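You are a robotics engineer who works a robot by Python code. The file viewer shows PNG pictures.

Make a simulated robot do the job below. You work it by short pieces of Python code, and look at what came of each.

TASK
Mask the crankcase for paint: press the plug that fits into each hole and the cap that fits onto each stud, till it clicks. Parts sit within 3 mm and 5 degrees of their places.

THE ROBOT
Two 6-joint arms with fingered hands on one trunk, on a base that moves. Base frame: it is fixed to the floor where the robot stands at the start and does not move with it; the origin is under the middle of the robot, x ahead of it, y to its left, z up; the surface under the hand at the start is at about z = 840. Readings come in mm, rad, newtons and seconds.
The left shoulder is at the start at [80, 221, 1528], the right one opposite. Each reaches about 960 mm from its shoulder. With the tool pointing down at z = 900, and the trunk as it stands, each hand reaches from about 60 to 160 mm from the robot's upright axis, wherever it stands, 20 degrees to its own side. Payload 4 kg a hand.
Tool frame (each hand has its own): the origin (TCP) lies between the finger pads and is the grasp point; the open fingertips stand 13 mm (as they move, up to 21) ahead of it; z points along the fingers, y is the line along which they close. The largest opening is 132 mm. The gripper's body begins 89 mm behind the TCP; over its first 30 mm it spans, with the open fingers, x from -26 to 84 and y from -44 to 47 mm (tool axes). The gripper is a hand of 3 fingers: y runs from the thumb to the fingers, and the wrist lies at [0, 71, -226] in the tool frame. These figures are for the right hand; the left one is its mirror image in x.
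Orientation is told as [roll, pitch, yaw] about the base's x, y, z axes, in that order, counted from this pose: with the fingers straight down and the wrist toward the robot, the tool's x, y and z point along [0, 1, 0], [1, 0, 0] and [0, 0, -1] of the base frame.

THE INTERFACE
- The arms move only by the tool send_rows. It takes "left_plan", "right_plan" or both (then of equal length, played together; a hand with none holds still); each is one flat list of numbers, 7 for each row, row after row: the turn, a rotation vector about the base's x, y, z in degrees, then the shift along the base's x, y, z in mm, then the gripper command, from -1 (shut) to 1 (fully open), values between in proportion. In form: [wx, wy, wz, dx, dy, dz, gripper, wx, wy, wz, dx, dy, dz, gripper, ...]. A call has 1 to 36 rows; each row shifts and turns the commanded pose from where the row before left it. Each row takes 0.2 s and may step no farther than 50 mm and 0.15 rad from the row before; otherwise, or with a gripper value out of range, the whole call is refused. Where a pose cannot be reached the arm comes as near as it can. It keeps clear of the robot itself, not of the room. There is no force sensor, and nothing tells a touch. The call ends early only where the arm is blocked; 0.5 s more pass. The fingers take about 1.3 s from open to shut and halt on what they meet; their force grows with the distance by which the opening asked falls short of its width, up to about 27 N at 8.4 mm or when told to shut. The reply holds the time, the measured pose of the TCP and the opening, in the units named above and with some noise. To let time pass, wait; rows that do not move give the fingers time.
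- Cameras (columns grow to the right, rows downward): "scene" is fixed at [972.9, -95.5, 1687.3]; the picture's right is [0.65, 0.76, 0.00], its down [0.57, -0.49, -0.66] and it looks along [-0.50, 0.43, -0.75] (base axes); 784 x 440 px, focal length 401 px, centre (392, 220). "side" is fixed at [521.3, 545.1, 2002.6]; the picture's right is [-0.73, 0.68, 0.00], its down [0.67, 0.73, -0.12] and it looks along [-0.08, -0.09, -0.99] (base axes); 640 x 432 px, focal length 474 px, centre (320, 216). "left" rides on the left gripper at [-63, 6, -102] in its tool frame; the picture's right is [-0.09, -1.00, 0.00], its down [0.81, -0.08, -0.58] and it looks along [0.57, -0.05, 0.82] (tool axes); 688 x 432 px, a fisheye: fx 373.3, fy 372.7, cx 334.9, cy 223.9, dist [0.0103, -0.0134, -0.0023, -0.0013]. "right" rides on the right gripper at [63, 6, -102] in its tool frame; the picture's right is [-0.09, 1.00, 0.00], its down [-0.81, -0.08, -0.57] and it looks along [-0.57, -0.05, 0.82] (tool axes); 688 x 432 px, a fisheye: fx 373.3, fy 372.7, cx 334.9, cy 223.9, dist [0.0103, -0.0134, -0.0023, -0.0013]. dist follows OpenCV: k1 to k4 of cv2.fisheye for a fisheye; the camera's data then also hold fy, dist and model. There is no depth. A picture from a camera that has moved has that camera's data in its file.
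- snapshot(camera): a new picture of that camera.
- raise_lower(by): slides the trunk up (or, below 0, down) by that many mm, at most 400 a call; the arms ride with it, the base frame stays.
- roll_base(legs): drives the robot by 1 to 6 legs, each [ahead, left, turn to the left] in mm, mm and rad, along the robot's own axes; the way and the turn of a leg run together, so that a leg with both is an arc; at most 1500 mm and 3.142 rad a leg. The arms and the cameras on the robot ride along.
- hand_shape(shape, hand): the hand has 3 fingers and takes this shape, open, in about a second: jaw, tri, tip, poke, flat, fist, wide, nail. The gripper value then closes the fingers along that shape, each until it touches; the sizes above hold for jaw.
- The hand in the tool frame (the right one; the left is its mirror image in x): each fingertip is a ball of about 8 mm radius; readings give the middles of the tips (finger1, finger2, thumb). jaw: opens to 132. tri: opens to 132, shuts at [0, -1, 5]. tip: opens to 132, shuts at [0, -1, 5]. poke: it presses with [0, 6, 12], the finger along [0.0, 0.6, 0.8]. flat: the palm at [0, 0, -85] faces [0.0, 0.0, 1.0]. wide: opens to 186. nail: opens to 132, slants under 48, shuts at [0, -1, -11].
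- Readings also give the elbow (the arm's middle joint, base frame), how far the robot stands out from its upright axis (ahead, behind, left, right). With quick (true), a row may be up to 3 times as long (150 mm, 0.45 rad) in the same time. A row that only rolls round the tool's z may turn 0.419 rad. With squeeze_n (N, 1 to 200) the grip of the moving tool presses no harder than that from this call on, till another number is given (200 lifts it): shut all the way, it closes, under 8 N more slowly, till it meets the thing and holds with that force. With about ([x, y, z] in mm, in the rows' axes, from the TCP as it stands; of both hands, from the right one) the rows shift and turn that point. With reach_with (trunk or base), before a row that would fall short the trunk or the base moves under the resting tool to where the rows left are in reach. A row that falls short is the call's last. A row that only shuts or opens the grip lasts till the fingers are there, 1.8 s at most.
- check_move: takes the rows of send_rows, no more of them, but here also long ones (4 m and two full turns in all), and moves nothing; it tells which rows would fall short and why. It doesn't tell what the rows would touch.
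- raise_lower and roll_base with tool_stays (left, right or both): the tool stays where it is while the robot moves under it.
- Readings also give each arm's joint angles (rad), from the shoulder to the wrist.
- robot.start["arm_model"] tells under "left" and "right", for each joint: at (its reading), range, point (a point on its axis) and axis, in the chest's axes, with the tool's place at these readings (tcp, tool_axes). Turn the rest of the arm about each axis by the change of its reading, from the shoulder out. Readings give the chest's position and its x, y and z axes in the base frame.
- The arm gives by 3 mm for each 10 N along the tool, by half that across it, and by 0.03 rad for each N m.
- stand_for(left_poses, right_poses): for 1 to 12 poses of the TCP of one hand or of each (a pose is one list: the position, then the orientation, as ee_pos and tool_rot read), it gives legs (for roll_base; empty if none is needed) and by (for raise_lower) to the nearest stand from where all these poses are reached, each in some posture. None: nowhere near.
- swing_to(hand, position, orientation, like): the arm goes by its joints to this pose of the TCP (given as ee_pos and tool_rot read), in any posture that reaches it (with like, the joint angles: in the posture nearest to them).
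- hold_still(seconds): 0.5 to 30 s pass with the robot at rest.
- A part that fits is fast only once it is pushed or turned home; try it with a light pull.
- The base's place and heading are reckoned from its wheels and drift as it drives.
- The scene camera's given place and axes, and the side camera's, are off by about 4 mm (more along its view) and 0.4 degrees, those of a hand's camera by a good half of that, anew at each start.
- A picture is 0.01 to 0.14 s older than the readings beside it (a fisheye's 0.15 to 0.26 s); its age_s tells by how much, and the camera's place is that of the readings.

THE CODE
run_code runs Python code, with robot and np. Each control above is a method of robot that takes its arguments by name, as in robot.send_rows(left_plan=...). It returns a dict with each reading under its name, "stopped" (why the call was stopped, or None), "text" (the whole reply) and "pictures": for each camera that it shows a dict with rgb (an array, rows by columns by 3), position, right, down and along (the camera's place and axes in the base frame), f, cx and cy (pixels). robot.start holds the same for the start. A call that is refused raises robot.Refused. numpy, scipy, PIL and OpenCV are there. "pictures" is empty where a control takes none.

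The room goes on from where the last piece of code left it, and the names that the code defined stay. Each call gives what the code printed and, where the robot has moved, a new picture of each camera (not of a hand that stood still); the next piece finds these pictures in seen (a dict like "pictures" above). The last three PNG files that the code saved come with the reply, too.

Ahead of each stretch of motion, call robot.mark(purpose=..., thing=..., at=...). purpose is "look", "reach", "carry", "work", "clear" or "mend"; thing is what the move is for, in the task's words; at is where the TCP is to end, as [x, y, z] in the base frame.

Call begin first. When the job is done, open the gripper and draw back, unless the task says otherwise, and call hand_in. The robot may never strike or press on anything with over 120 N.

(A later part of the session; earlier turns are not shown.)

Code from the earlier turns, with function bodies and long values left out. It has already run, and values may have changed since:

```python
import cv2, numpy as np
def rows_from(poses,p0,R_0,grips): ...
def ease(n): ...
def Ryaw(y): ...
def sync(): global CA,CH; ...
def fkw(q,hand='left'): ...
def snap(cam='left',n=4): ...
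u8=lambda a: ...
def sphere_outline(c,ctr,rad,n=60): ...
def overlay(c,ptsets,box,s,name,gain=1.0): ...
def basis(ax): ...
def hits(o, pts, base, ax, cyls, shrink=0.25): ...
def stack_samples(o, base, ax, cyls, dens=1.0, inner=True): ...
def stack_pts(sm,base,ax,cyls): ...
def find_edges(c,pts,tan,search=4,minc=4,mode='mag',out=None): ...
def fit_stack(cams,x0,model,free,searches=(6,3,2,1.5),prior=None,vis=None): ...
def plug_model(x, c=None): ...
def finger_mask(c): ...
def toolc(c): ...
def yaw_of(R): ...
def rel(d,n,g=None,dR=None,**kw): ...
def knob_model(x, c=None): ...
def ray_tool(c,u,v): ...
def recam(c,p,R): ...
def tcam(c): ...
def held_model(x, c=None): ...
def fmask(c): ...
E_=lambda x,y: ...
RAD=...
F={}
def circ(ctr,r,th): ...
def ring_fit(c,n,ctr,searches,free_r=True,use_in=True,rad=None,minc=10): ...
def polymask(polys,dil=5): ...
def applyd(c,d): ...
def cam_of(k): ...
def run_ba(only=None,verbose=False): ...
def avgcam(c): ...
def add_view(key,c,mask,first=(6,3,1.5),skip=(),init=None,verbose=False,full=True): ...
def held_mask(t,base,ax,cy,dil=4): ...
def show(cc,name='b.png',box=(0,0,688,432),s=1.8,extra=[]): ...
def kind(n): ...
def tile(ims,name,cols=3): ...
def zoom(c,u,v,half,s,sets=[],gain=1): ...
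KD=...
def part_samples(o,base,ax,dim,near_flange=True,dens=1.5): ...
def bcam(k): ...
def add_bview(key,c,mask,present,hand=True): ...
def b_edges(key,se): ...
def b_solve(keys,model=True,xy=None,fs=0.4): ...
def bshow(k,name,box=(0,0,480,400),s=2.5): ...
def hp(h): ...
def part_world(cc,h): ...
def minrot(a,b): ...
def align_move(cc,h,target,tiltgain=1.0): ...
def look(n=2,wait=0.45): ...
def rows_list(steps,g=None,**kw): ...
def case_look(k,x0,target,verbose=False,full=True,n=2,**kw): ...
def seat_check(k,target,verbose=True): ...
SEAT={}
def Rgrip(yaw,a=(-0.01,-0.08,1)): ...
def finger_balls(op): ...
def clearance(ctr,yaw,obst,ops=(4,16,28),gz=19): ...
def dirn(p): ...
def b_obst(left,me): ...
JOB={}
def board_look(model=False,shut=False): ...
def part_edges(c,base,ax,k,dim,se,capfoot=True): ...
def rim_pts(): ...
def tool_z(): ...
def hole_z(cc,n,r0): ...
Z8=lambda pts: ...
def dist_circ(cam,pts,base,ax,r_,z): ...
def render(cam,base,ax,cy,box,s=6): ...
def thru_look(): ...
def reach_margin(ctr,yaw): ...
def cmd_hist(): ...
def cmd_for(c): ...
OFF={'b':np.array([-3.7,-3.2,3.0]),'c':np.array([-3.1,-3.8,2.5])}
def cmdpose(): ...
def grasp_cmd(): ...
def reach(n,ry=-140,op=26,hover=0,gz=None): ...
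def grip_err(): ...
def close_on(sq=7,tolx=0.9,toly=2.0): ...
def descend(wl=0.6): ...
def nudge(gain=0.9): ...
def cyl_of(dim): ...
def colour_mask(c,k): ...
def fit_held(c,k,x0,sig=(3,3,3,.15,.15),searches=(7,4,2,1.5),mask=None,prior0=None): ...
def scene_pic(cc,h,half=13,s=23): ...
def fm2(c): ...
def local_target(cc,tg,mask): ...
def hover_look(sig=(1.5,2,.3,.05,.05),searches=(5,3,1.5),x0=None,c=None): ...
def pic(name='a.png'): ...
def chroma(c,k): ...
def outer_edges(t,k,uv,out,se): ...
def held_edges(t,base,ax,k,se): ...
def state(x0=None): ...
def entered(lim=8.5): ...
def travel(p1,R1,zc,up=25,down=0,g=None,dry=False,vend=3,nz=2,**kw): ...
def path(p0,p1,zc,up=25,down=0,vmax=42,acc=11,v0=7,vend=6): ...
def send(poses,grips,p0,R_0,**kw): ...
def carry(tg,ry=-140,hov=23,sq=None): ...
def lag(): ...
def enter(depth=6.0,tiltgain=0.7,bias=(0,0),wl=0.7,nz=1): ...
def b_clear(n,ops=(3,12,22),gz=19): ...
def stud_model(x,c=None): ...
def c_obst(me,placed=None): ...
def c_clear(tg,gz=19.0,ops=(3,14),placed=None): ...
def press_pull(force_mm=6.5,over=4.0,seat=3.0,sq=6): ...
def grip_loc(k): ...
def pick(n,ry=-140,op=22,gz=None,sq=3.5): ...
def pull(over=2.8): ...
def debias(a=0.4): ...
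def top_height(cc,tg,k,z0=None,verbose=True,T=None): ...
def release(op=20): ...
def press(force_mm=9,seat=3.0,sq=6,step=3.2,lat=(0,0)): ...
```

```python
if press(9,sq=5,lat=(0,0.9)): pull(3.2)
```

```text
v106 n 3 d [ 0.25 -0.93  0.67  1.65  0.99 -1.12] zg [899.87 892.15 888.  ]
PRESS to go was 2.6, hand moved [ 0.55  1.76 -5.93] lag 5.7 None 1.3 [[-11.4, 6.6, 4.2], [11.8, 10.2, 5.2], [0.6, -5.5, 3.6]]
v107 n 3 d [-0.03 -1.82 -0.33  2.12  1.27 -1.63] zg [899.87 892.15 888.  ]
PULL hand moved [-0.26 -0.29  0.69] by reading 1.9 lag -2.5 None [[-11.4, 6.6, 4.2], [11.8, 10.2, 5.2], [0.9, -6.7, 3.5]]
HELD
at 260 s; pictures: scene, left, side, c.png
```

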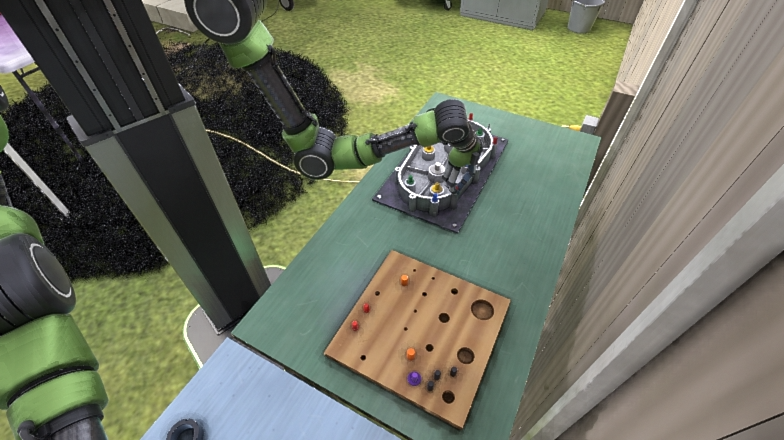

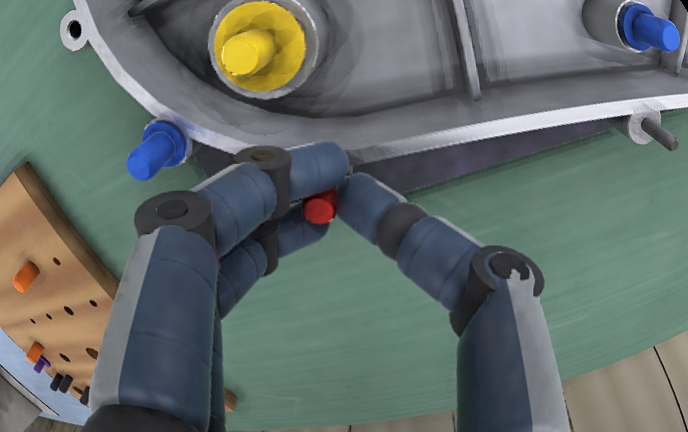

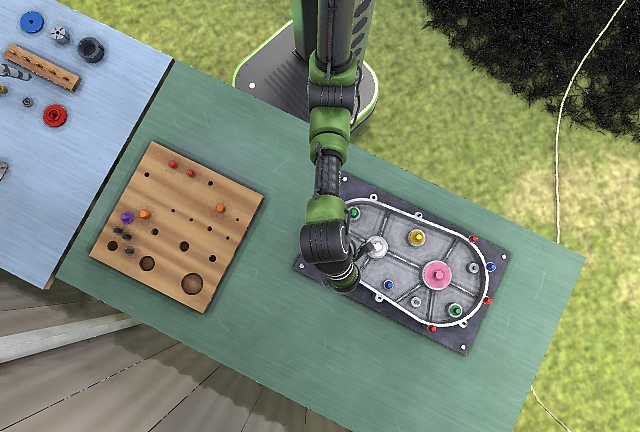

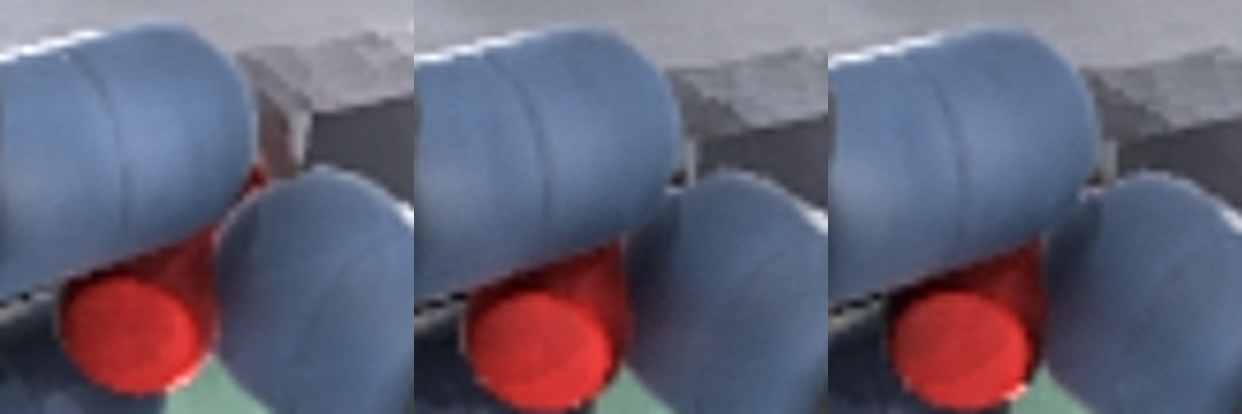

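```python
release(22)
b_clear('red5'); c_clear('L6'); c_clear('L7')
```

```text
v108 n 3 d [ 0.09 -1.98 -0.82  3.45  0.71 -1.26] zg [899.85 892.12 887.98]
seated red L4 offset [-0.59 -0.12  3.98] lean [0.17 0.54] med 0.37 121 150
sprang up by reading 3.8, by picture 3.6 open 21.9
L4 red top 21.20 side 0.06 n 34 med 0.18 dist 140
red5 [(-160, '26.0', 'red6'), (-150, '24.3', 'red6'), (-140, '22.1', 'red6'), (-130, '19.4', 'red6'), (-120, '15.7', 'red6')]
L6 19.0 [(-160, '4.6', 'rim'), (-150, '4.9', 'rim'), (-140, '4.9', 'rim'), (-130, '5.1', 'rim'), (-120, '5.0', 'rim'), (-110, '5.1', 'rim')]
L7 19.0 [(-160, '4.9', 'rim'), (-150, '4.5', 'rim'), (-140, '4.5', 'rim'), (-130, '4.5', 'rim'), (-120, '5.0', 'rim'), (-110, '5.7', 'rim')]
at 261 s; pictures: scene, left, side, b.png
```

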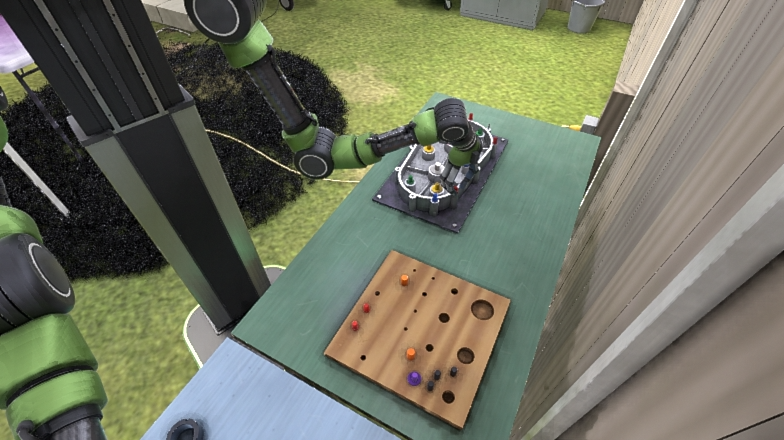

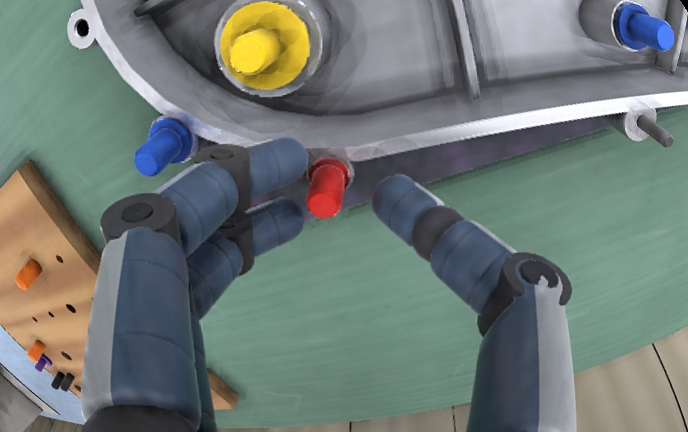

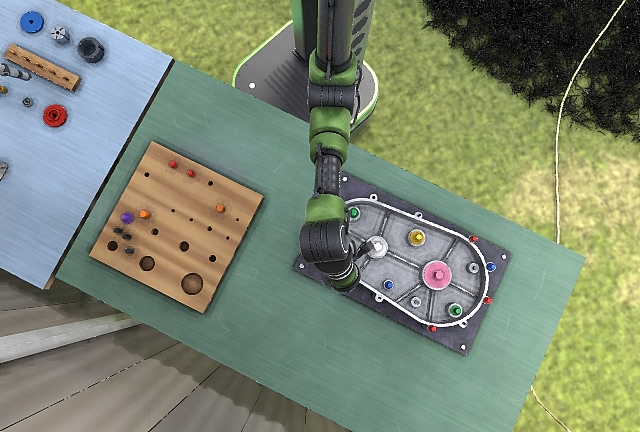

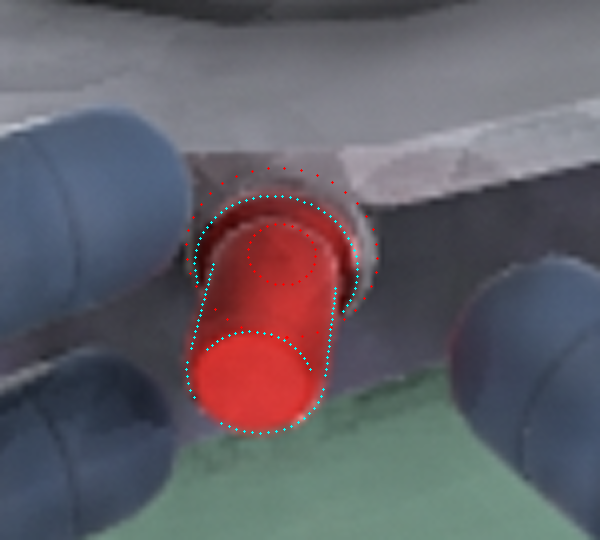

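```python
if pick('red5',-140,gz=19,sq=3.0):
    carry('L6',-145)
    cc,h=hover_look(sig=(1.5,2,.3,.03,.03)); pic('d.png')
```

```text
rows 21 reading-cmd [-3.85 -1.61  2.67] None
b109 d [-1.23 -0.59  0.18  1.85 -0.15 -1.08] med 0.21 ['red5', 'red6', 'blk1', 'blk2'] part in hand frame [  2.5    0.21 -20.1 ]
virt-cmd [-5.72 -2.37  3.4 ]
nudge [ 1.18 -0.44  0.  ]
b110 d [-1.56 -0.42 -0.1   2.52  0.02 -0.96] med 0.25 ['red5', 'red6', 'blk1', 'blk2'] part in hand frame [  2.11  -0.79 -19.73]
virt-cmd [-5.5  -1.99  2.94]
grip error [ 1.21  0.21 -0.73]
t 267.6 stopped None L [595.9, 158.1, 879.5] [-0.007, -0.088, -2.533] open 0.4 tips [[-12.4, 7.5, 4.1], [11.9, 9.1, 5.5], [0.2, -9.6, 4.4]]
held [  0.5   -1.35 -19.76] tilt [-0.53 -2.45] med 0.35 frac 0.43 sd [0.43 0.18 0.2 ] [1.2  0.69]
rows 20 reading-cmd [-3.5  -3.37  1.7 ] None
t 272.1 stopped None L [423.3, 459.8, 942.0] [-0.008, -0.066, -1.742] open 0.0 tips [[-12.4, 7.5, 4.1], [12.0, 9.2, 5.4], [0.2, -9.6, 4.4]]
held [ -0.01  -1.63 -19.8 ] tilt [ 1.53 -2.84] med 0.42 frac 0.34 sd [0.41 0.25 0.29] [1.13 0.89]
v111 n 3 d [ 0.39 -1.63  1.02  2.58  0.5  -2.07] zg [899.86 892.14 887.99]
virt-cmd [-3.31 -4.58  3.27] local target [-0.34 -0.04  0.  ] 12 part-target [ 0.1  -0.31 24.04] lean [2.23 0.3 ] ['Hwhite', 'Hy2', 'Hg2']
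at 272 s; pictures: scene, left, side, a.png, d.png
```

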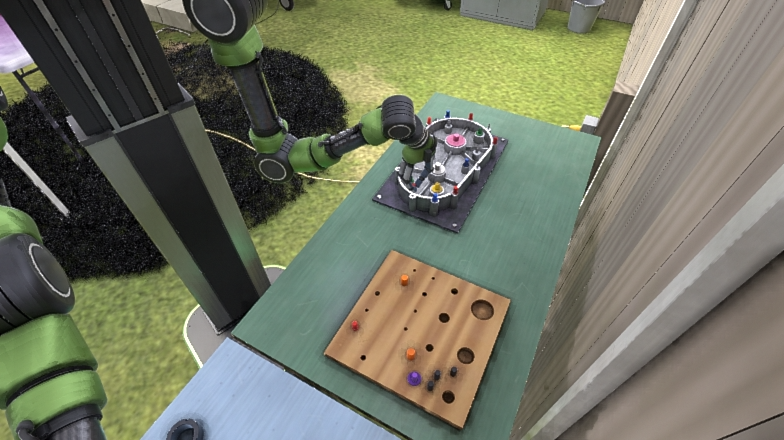

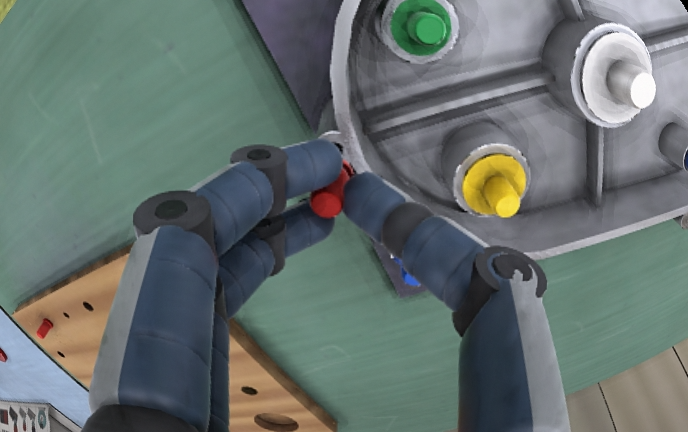

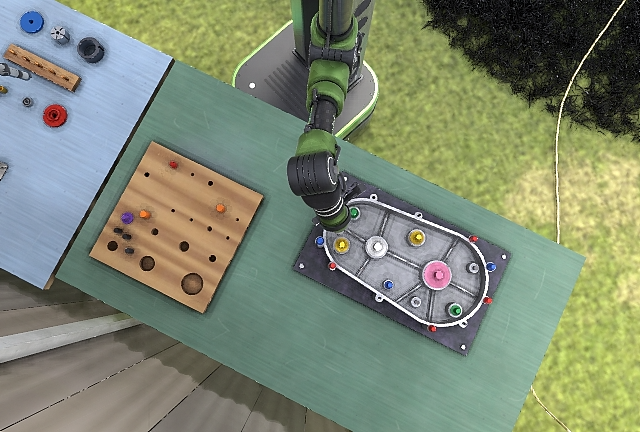

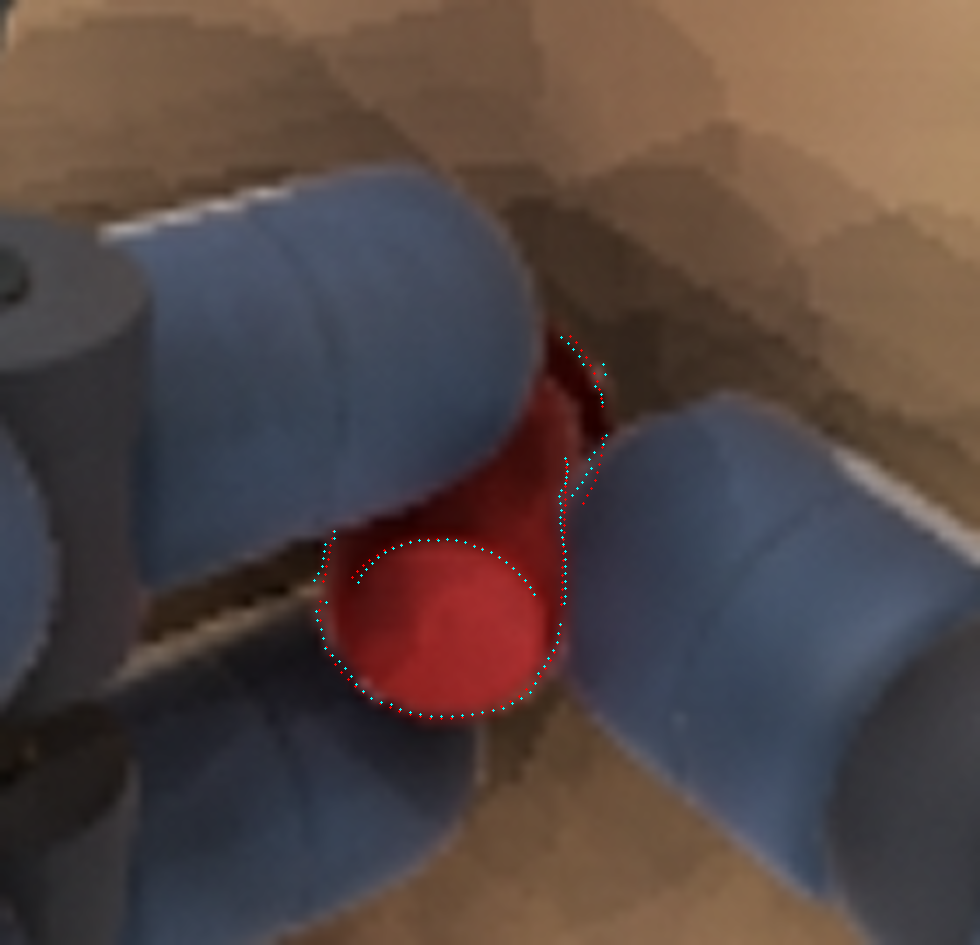

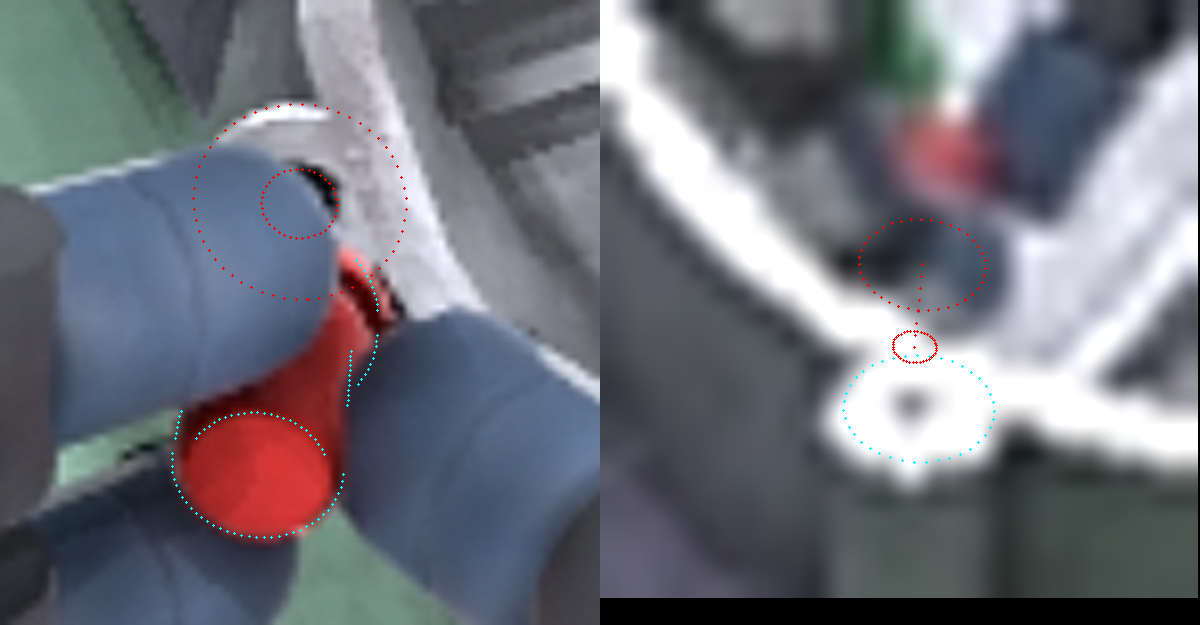

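```python
debias(0.55)
def entered2(lim=8.5,db=0.5):
    cc,h=hover_look(sig=(1,1.5,.3,.04,.04),searches=(4,2),x0=JOB['h']['x']); pic(); debias(db); w,ax=part_world(cc,JOB['h'])
    e=(w-JOB['T']); JOB['e']=e; print('e',e)
    return e[2]<lim and lag()<2.6 and np.linalg.norm(e[:2])<2.1
def lat(): 
    e=JOB['e'][:2]; return -0.55*e if np.linalg.norm(e)>0.9 else (0,0)
enter(tiltgain=0.5,depth=5.2)
if entered2():
    if press(9,sq=5,lat=lat()): pull(3.2)
```

```text
enter [ -0.11  -0.28 -18.8 ] [-0. -0.  0.]
lag 0.22 None open 0.0 [[-12.4, 7.5, 4.1], [12.0, 9.2, 5.4], [0.2, -9.6, 4.4]]
held [  0.27  -2.08 -19.83] tilt [ 0.73 -1.17] med 0.38 frac 0.30 sd [0.48 0.25 0.29] [1.33 0.9 ]
v112 n 3 d [-0.15 -1.53  1.74  3.38  0.76 -2.42] zg [899.85 892.12 887.98]
virt-cmd [-4.31 -3.41  4.62] local target [0. 0. 0.] 0 part-target [-1.14  0.04  6.59] lean [1.74 2.02] ['Hwhite', 'Hy2', 'Hg2']
e [-1.06  0.53  6.56]
v113 n 3 d [-0.37 -1.3   0.75  2.38  1.27 -1.95] zg [899.85 892.12 887.98]
PRESS to go was 3.6, hand moved [ 0.85 -0.14 -6.87] lag 5.7 None 0.0 [[-12.1, 5.9, 4.0], [12.0, 7.8, 4.7], [0.4, -6.9, 3.7]]
v114 n 3 d [ 0.32 -2.07 -0.01  0.68  0.7  -1.86] zg [899.85 892.12 887.98]
PULL hand moved [-0.09 -0.33  1.44] by reading 2.9 lag -1.8 None [[-12.1, 5.9, 4.0], [12.0, 7.8, 4.7], [-0.3, -7.9, 4.3]]
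HELD
at 276 s; pictures: scene, left, side, a.png, c.png
```

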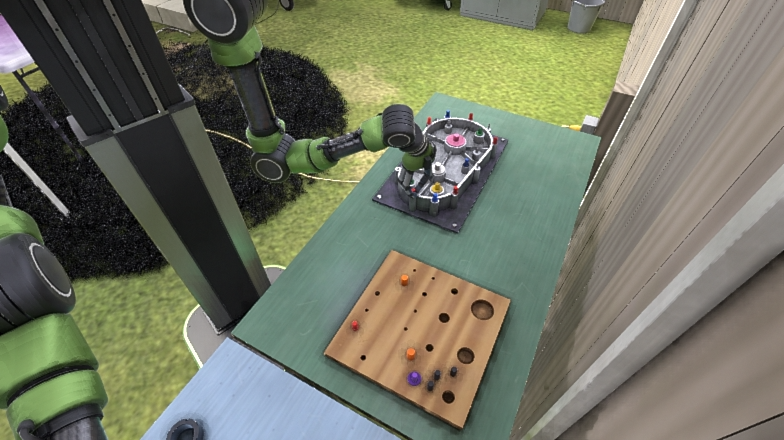

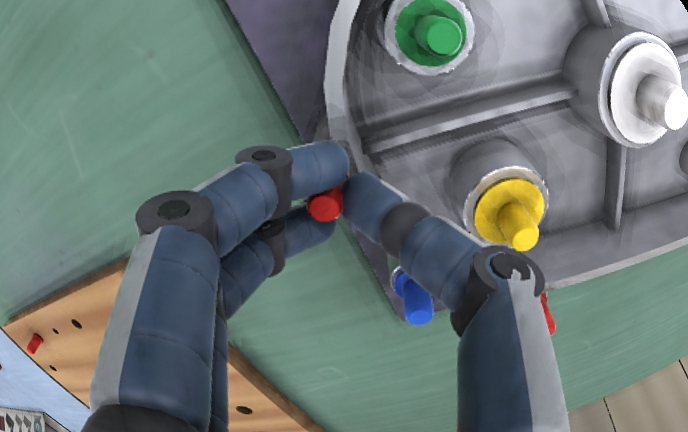

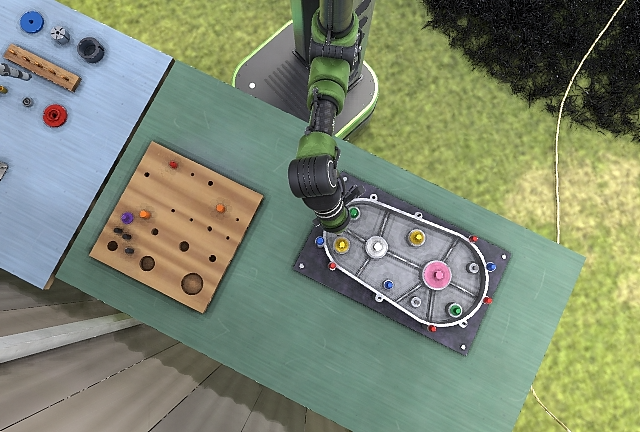

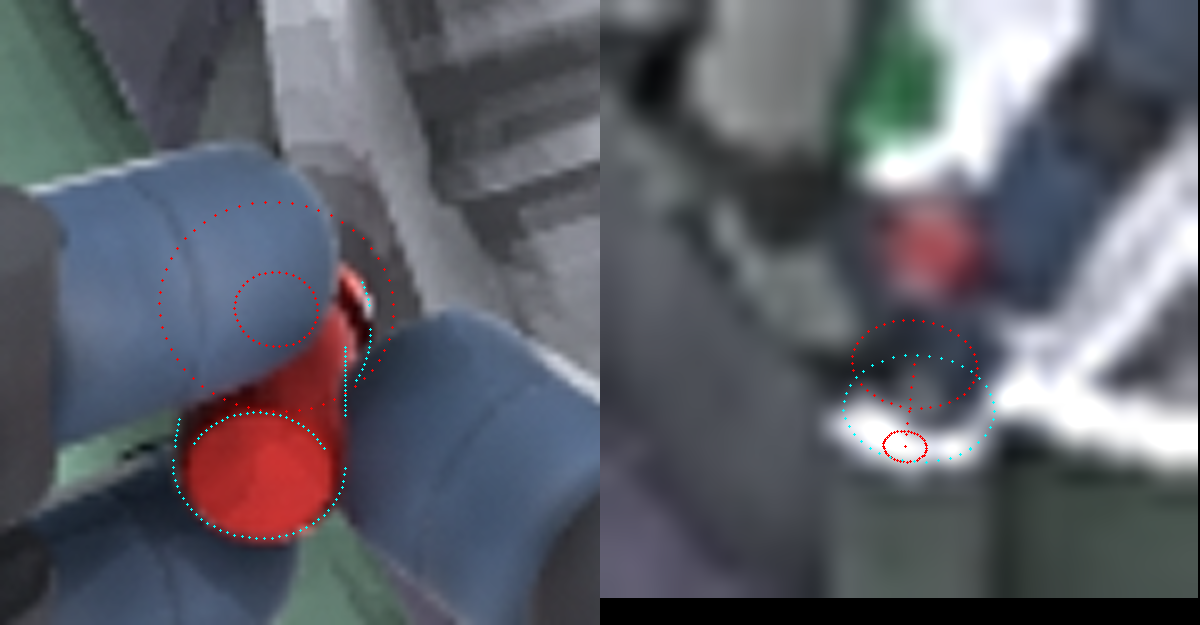

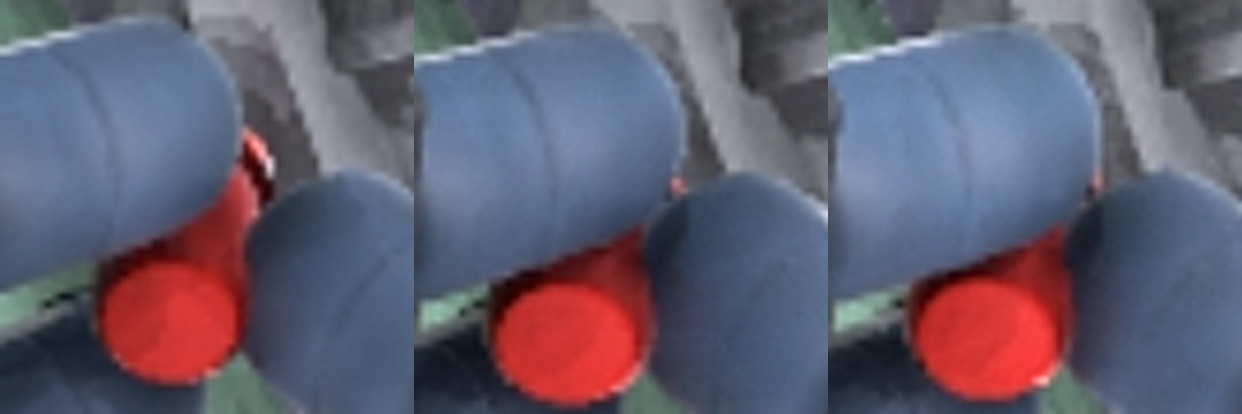

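```python
release(22)
b_clear('red6')
```

```text
v115 n 3 d [ 0.56 -1.77  0.84  2.52  0.64 -2.64] zg [899.86 892.13 887.98]
seated red L6 offset [-4.57  0.13  8.9 ] lean [3.76 1.72] med 0.30 119 150
sprang up by reading 1.4, by picture 2.9 open 23.7
L6 red top 21.43 side 0.12 n 40 med 0.13 dist 141
red6 [(-160, '65.2', 'or2'), (-150, '62.9', 'or2'), (-140, '63.7', 'or2'), (-130, '67.6', 'or2'), (-120, '74.1', 'or2')]
at 277 s; pictures: scene, left, side, b.png
```

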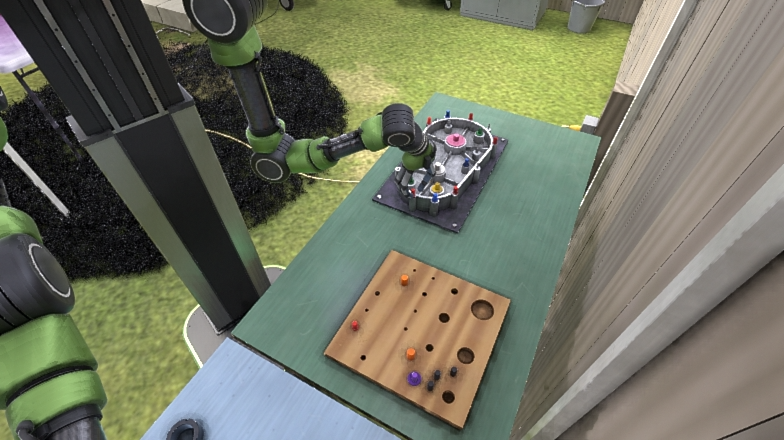

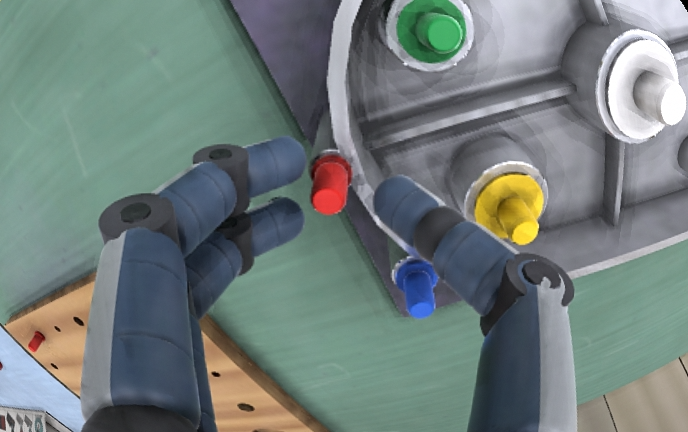

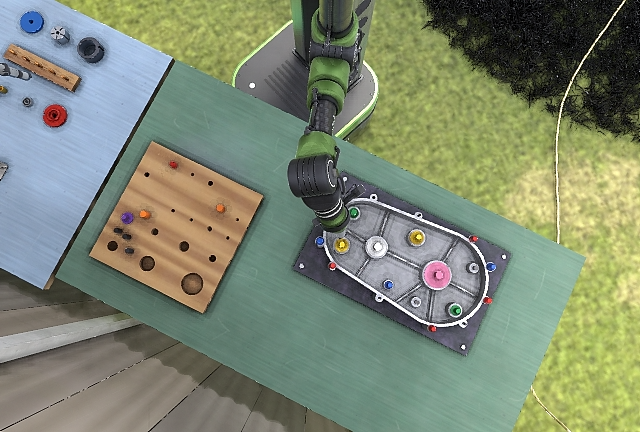

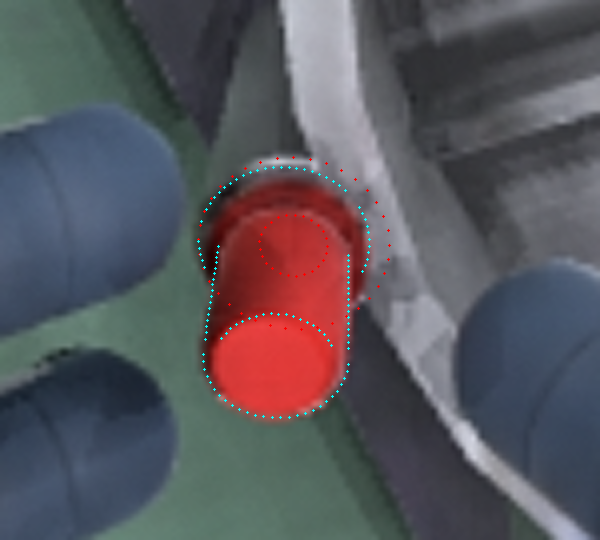

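```python
OFF['b']=np.array([-4.6,-3.0,2.7])
if pick('red6',-140,gz=19,sq=3.0):
    carry('L7',-145)
    cc,h=hover_look(sig=(1.5,2,.3,.03,.03)); pic('d.png')
```

```text
rows 21 reading-cmd [-4.12 -3.41  2.87] None
b116 d [-0.93 -0.47  0.85  2.65  0.19 -0.57] med 0.16 ['red6', 'or2', 'blk2', 'blk3', 'pur'] part in hand frame [  0.43  -0.48 -19.48]
virt-cmd [-4.76 -3.53  3.21]
grip error [-0.47  0.52 -0.48]
t 282.4 stopped None L [614.4, 109.6, 878.5] [-0.008, -0.082, -2.633] open 0.0 tips [[-11.6, 8.0, 5.1], [12.3, 9.2, 5.7], [0.5, -10.4, 5.2]]
held [  0.65  -1.19 -19.5 ] tilt [-0.54 -2.18] med 0.27 frac 0.45 sd [0.39 0.16 0.2 ] [1.1  0.63]
rows 23 reading-cmd [-5.17 -1.94  1.36] None
t 287.1 stopped None L [311.3, 504.1, 941.4] [-0.009, -0.061, -1.424] open 0.0 tips [[-12.4, 6.7, 5.7], [12.2, 10.4, 5.9], [-0.1, -7.9, 4.2]]
held [  0.73  -3.05 -19.53] tilt [ 1.01 -0.48] med 0.30 frac 0.33 sd [0.46 0.23 0.29] [1.27 0.85]
v117 n 5 d [ 0.82 -1.87  1.01  1.93 -0.12 -1.81] zg [899.88 892.16 888.01]
virt-cmd [-4.4  -3.92  2.8 ] local target [-0.4  -0.04  0.  ] 38 part-target [ 0.01 -1.22 23.64] lean [1.12 2.97] ['Hpink', 'Hy1', 'Hy2', 'Sc', 'Se']
at 287 s; pictures: scene, left, side, a.png, d.png
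```

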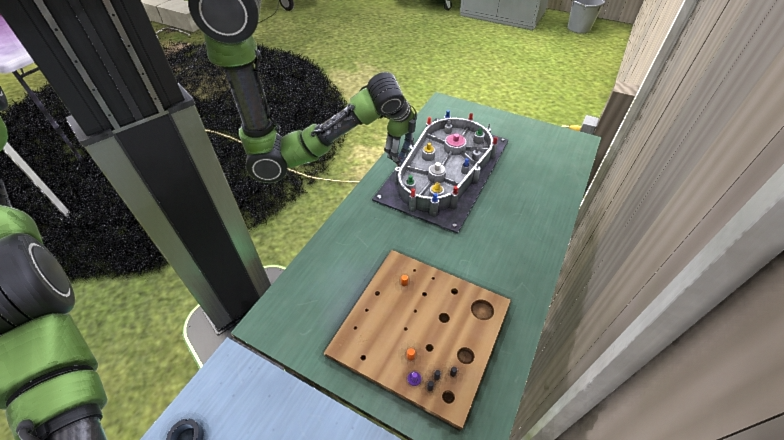

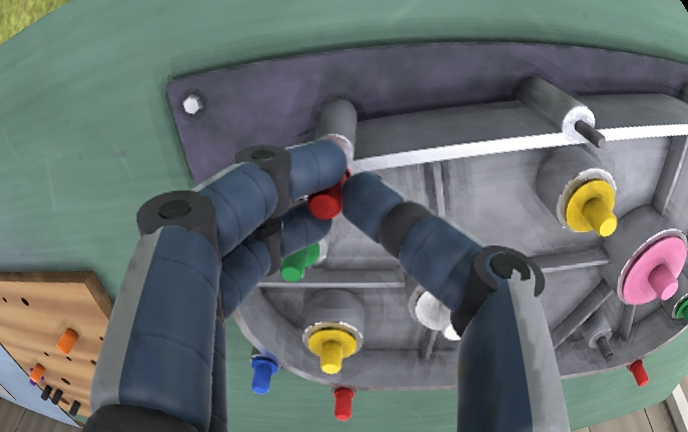

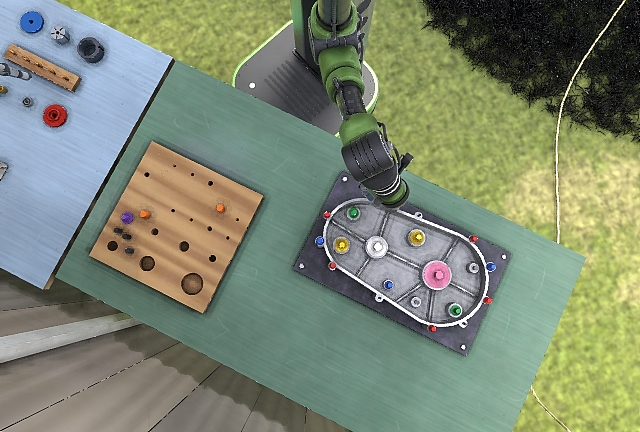

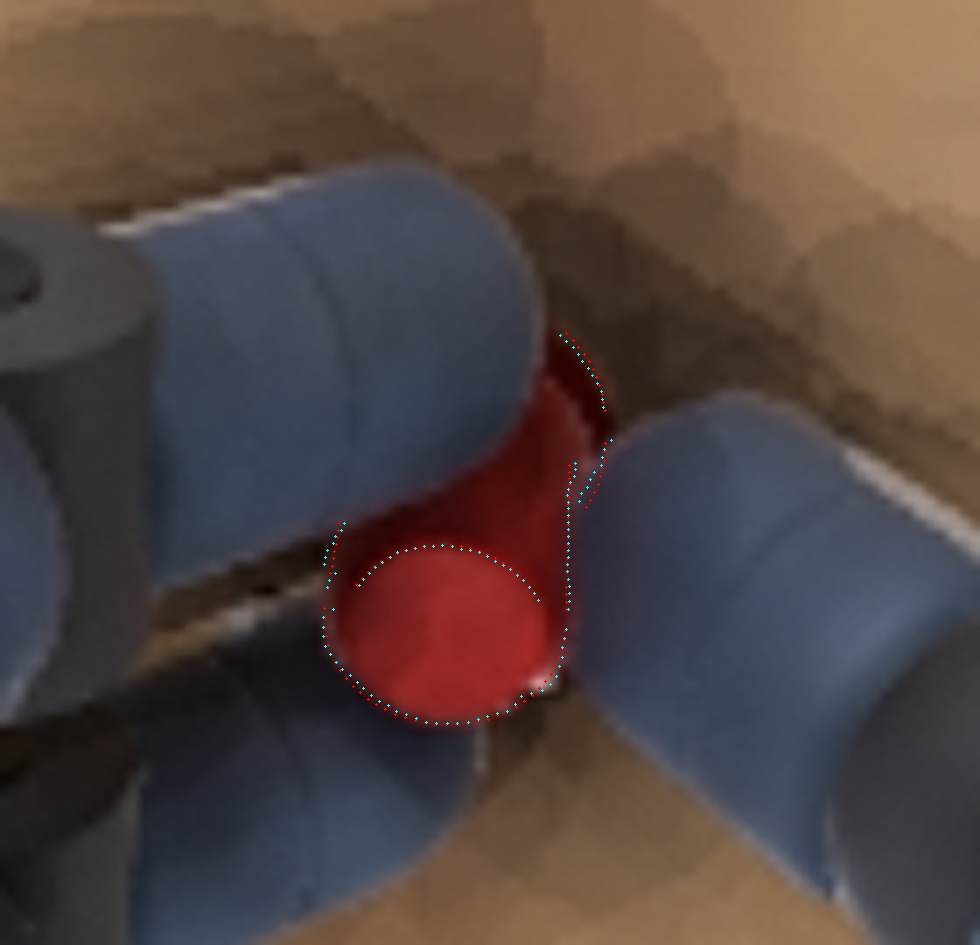

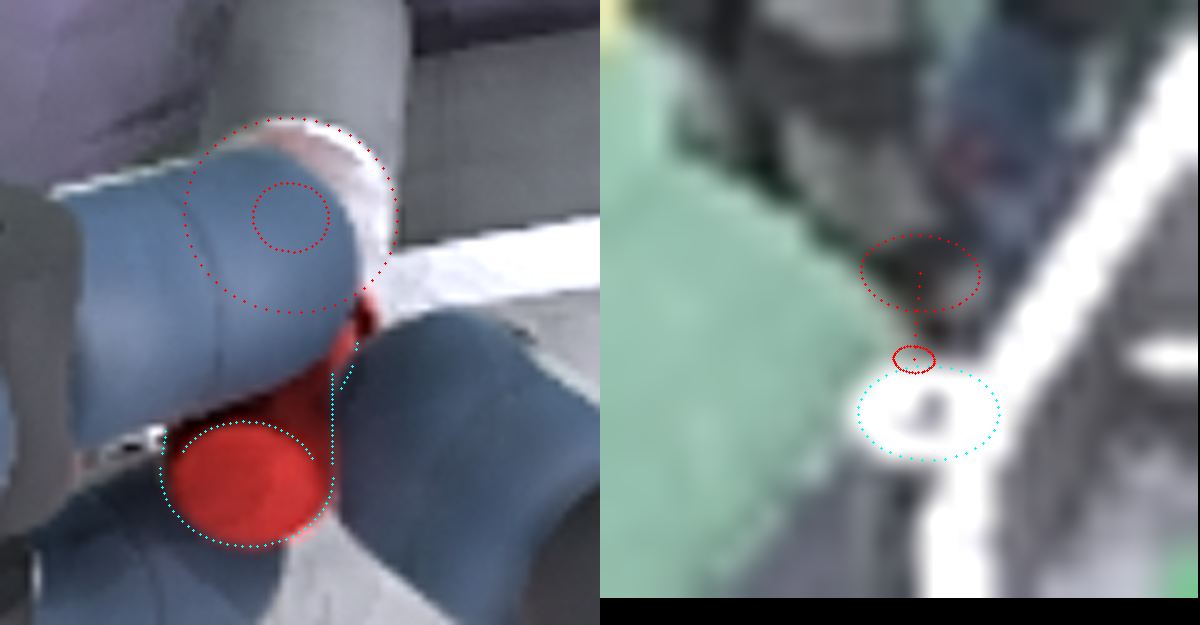

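```python
debias(1.0)
enter(tiltgain=0.5,depth=5.2)
if entered2(db=0.7):
    if press(9,sq=5,lat=lat()): pull(3.2)
```

```text
enter [ -0.1    0.38 -18.39] [-0. -0.  0.]
lag -0.13 None open 0.0 [[-12.4, 6.7, 5.7], [12.2, 10.4, 5.9], [-0.1, -7.9, 4.2]]
held [  0.74  -2.8  -19.53] tilt [ 1.01 -1.65] med 0.28 frac 0.37 sd [0.51 0.4  0.29] [1.43 1.39]
v118 n 4 d [-0.55 -1.87  0.63  2.34  1.52 -2.36] zg [899.95 892.22 888.07]
virt-cmd [-4.31 -4.19  3.54] local target [-0.09  0.12  0.  ] 7 part-target [-0.33 -1.06  5.91] lean [1.36 1.8 ] ['Hy1', 'Hy2', 'Sc', 'Se']
e [-0.43 -0.37  5.87]
v119 n 2 d [-0.36 -2.23  0.4   1.23  1.79 -2.51] zg [899.95 892.22 888.07]
PRESS to go was 2.9, hand moved [ 0.14 -0.25 -5.18] lag 6.7 None 0.0 [[-11.6, 4.6, 4.4], [12.0, 8.9, 5.0], [0.0, -7.2, 2.8]]
v120 n 4 d [ 0.52 -1.88 -0.05  1.58  0.12 -2.18] zg [899.95 892.22 888.07]
PULL hand moved [0.04 0.9  1.37] by reading 1.7 lag -1.8 None [[-12.0, 5.9, 5.2], [11.9, 10.2, 6.0], [0.0, -7.2, 2.8]]
HELD
at 291 s; pictures: scene, left, side, a.png, c.png
```

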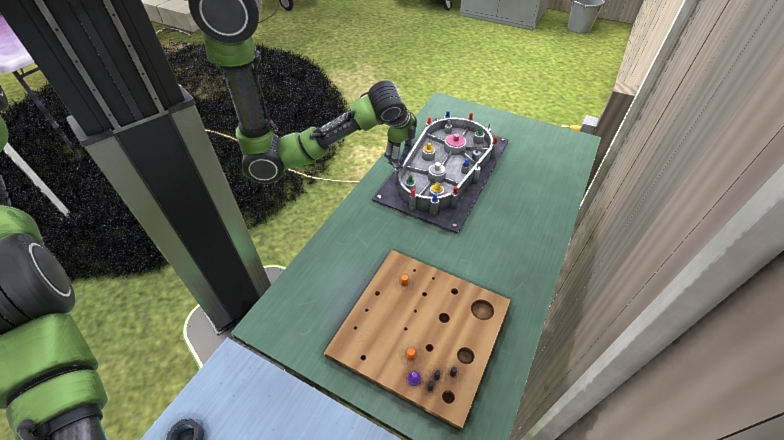

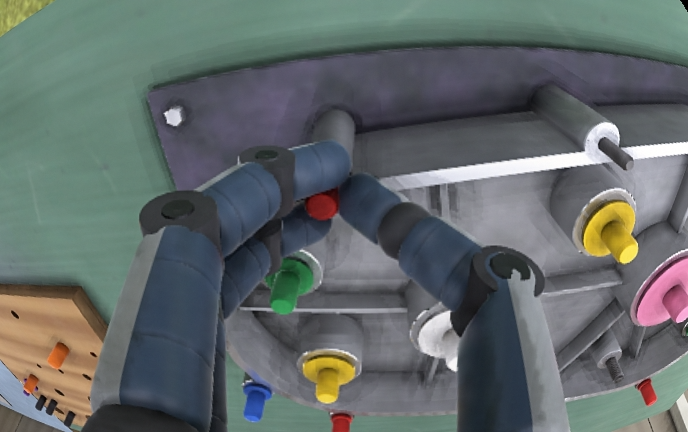

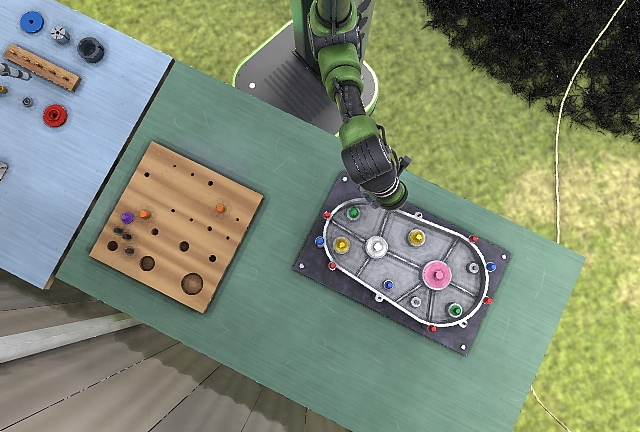

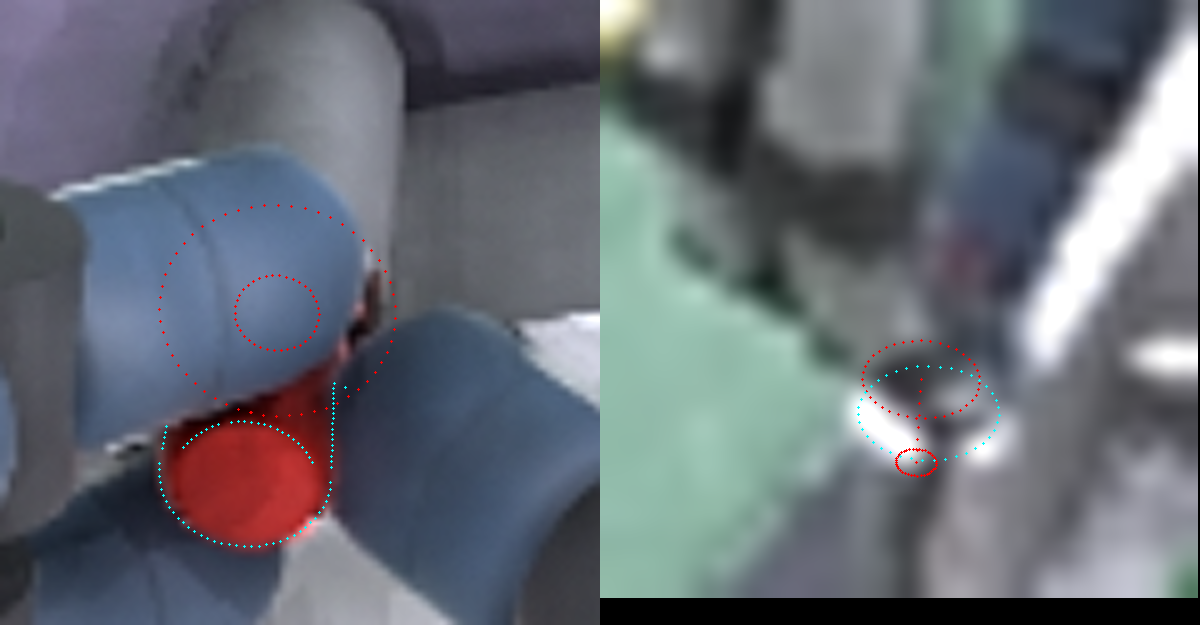

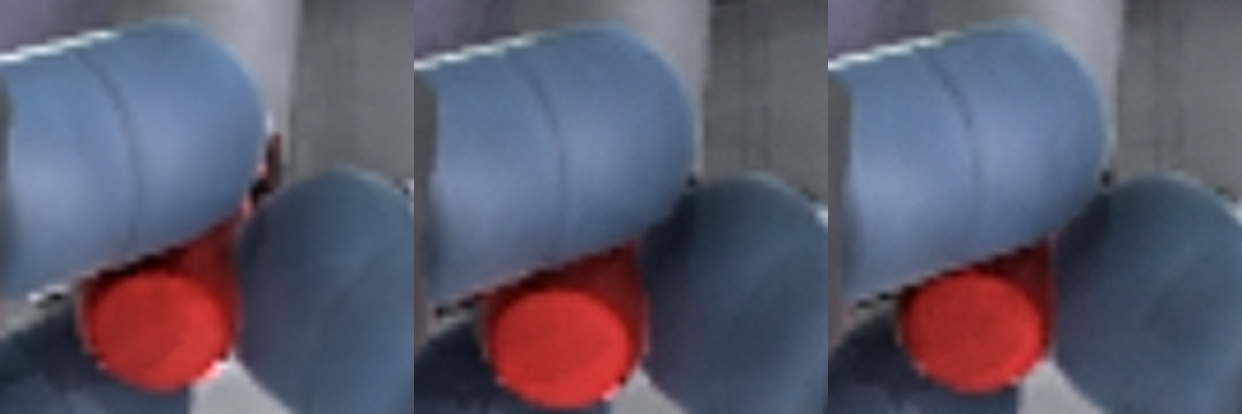

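```python
release(22)
for n in ('or1','or2'): b_clear(n,ops=(8,16,26),gz=23)
for tg in ('Se','Sd'):
    for gz in (23,25,27): c_clear(tg,gz=gz,ops=(7,15))
print({k:np.round(F[k],1).tolist() for k in ('Sa','Sb','Sc','Sd','Se')},{k:RAD[k] for k in ('Sa','Sb','Sc','Sd','Se')}, SEAT, KD)
```

```text
v121 n 4 d [-0.24 -2.23 -0.03  1.88  0.73 -2.23] zg [900.   892.27 888.12]
seated red L7 offset [-4.08 -0.68  7.16] lean [5.67 0.51] med 0.24 114 150
sprang up by reading 2.2, by picture 2.2 open 20.8
L7 red top 21.13 side 0.38 n 40 med 0.19 dist 141
or1 [(-160, '99', 'None'), (-150, '99', 'None'), (-140, '99', 'None'), (-130, '99', 'None'), (-120, '99', 'None')]
or2 [(-160, '8.6', 'blk2'), (-150, '12.6', 'blk2'), (-140, '19.0', 'blk2'), (-130, '25.7', 'pur'), (-120, '23.5', 'pur')]
Se 23 [(-160, '7.2', 'L3'), (-150, '11.2', 'rim'), (-140, '9.8', 'rim'), (-130, '7.9', 'rim'), (-120, '6.8', 'rim'), (-110, '5.8', 'rim')]
Se 25 [(-160, '8.4', 'L3'), (-150, '11.9', 'rim'), (-140, '10.5', 'rim'), (-130, '8.8', 'rim'), (-120, '7.7', 'rim'), (-110, '6.8', 'rim')]
Se 27 [(-160, '9.7', 'L3'), (-150, '12.7', 'rim'), (-140, '11.4', 'rim'), (-130, '9.8', 'rim'), (-120, '8.8', 'rim'), (-110, '8.0', 'rim')]
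Sd 23 [(-160, '0.8', 'rim'), (-150, '-0.8', 'rim'), (-140, '-2.8', 'L1'), (-130, '-8.6', 'L1'), (-120, '-9.5', 'L1'), (-110, '-9.5', 'L1')]
Sd 25 [(-160, '1.9', 'rim'), (-150, '0.6', 'rim'), (-140, '-2.8', 'L1'), (-130, '-8.6', 'L1'), (-120, '-9.5', 'L1'), (-110, '-9.5', 'L1')]
Sd 27 [(-160, '3.3', 'rim'), (-150, '2.2', 'rim'), (-140, '-2.6', 'L1'), (-130, '-8.2', 'L1'), (-120, '-9.1', 'L1'), (-110, '-9.1', 'L1')]
{'Sa': [361.5, 847.4, 900.0], 'Sb': [463.3, 676.5, 900.0], 'Sc': [266.2, 601.0, 900.0], 'Sd': [252.5, 777.5, 888.3], 'Se': [406.4, 742.4, 887.9]} {'Sa': (0, 9), 'Sb': (0, 9), 'Sc': (0, 9), 'Sd': (0, 11), 'Se': (0, 11)} {} {'pink': [np.float64(29.892747505551384), np.float64(8.728045979107597), np.float64(18.191201289726322)], 'white': [np.float64(22.00268351126805), np.float64(8.73639206416911), np.float64(18.512004279302477)], 'ye': [np.float64(16.008879920139556), np.float64(6.495624066853593), np.float64(18.981706474301284)], 'pur': [np.float64(13.882602860238505), np.float64(5.587085502117503), np.float64(19.17789782713439)], 'gr': [np.float64(11.900861528312031), np.float64(5.717074358405644), np.float64(19.135648660506646)], 'blue': [np.float64(9.491176493019374), np.float64(5.725134110272771), np.float64(19.178865629287905)], 'red': [np.float64(7.454336056172646), np.float64(5.616555226251181), np.float64(19.037492249789484)], 'or': [0, np.float64(8.156808564351843), np.float64(23.108538387618616)], 'blk': [0, np.float64(6.147051858423516), np.float64(23.022616661571114)]}
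at 292 s; pictures: scene, left, side, b.png
```

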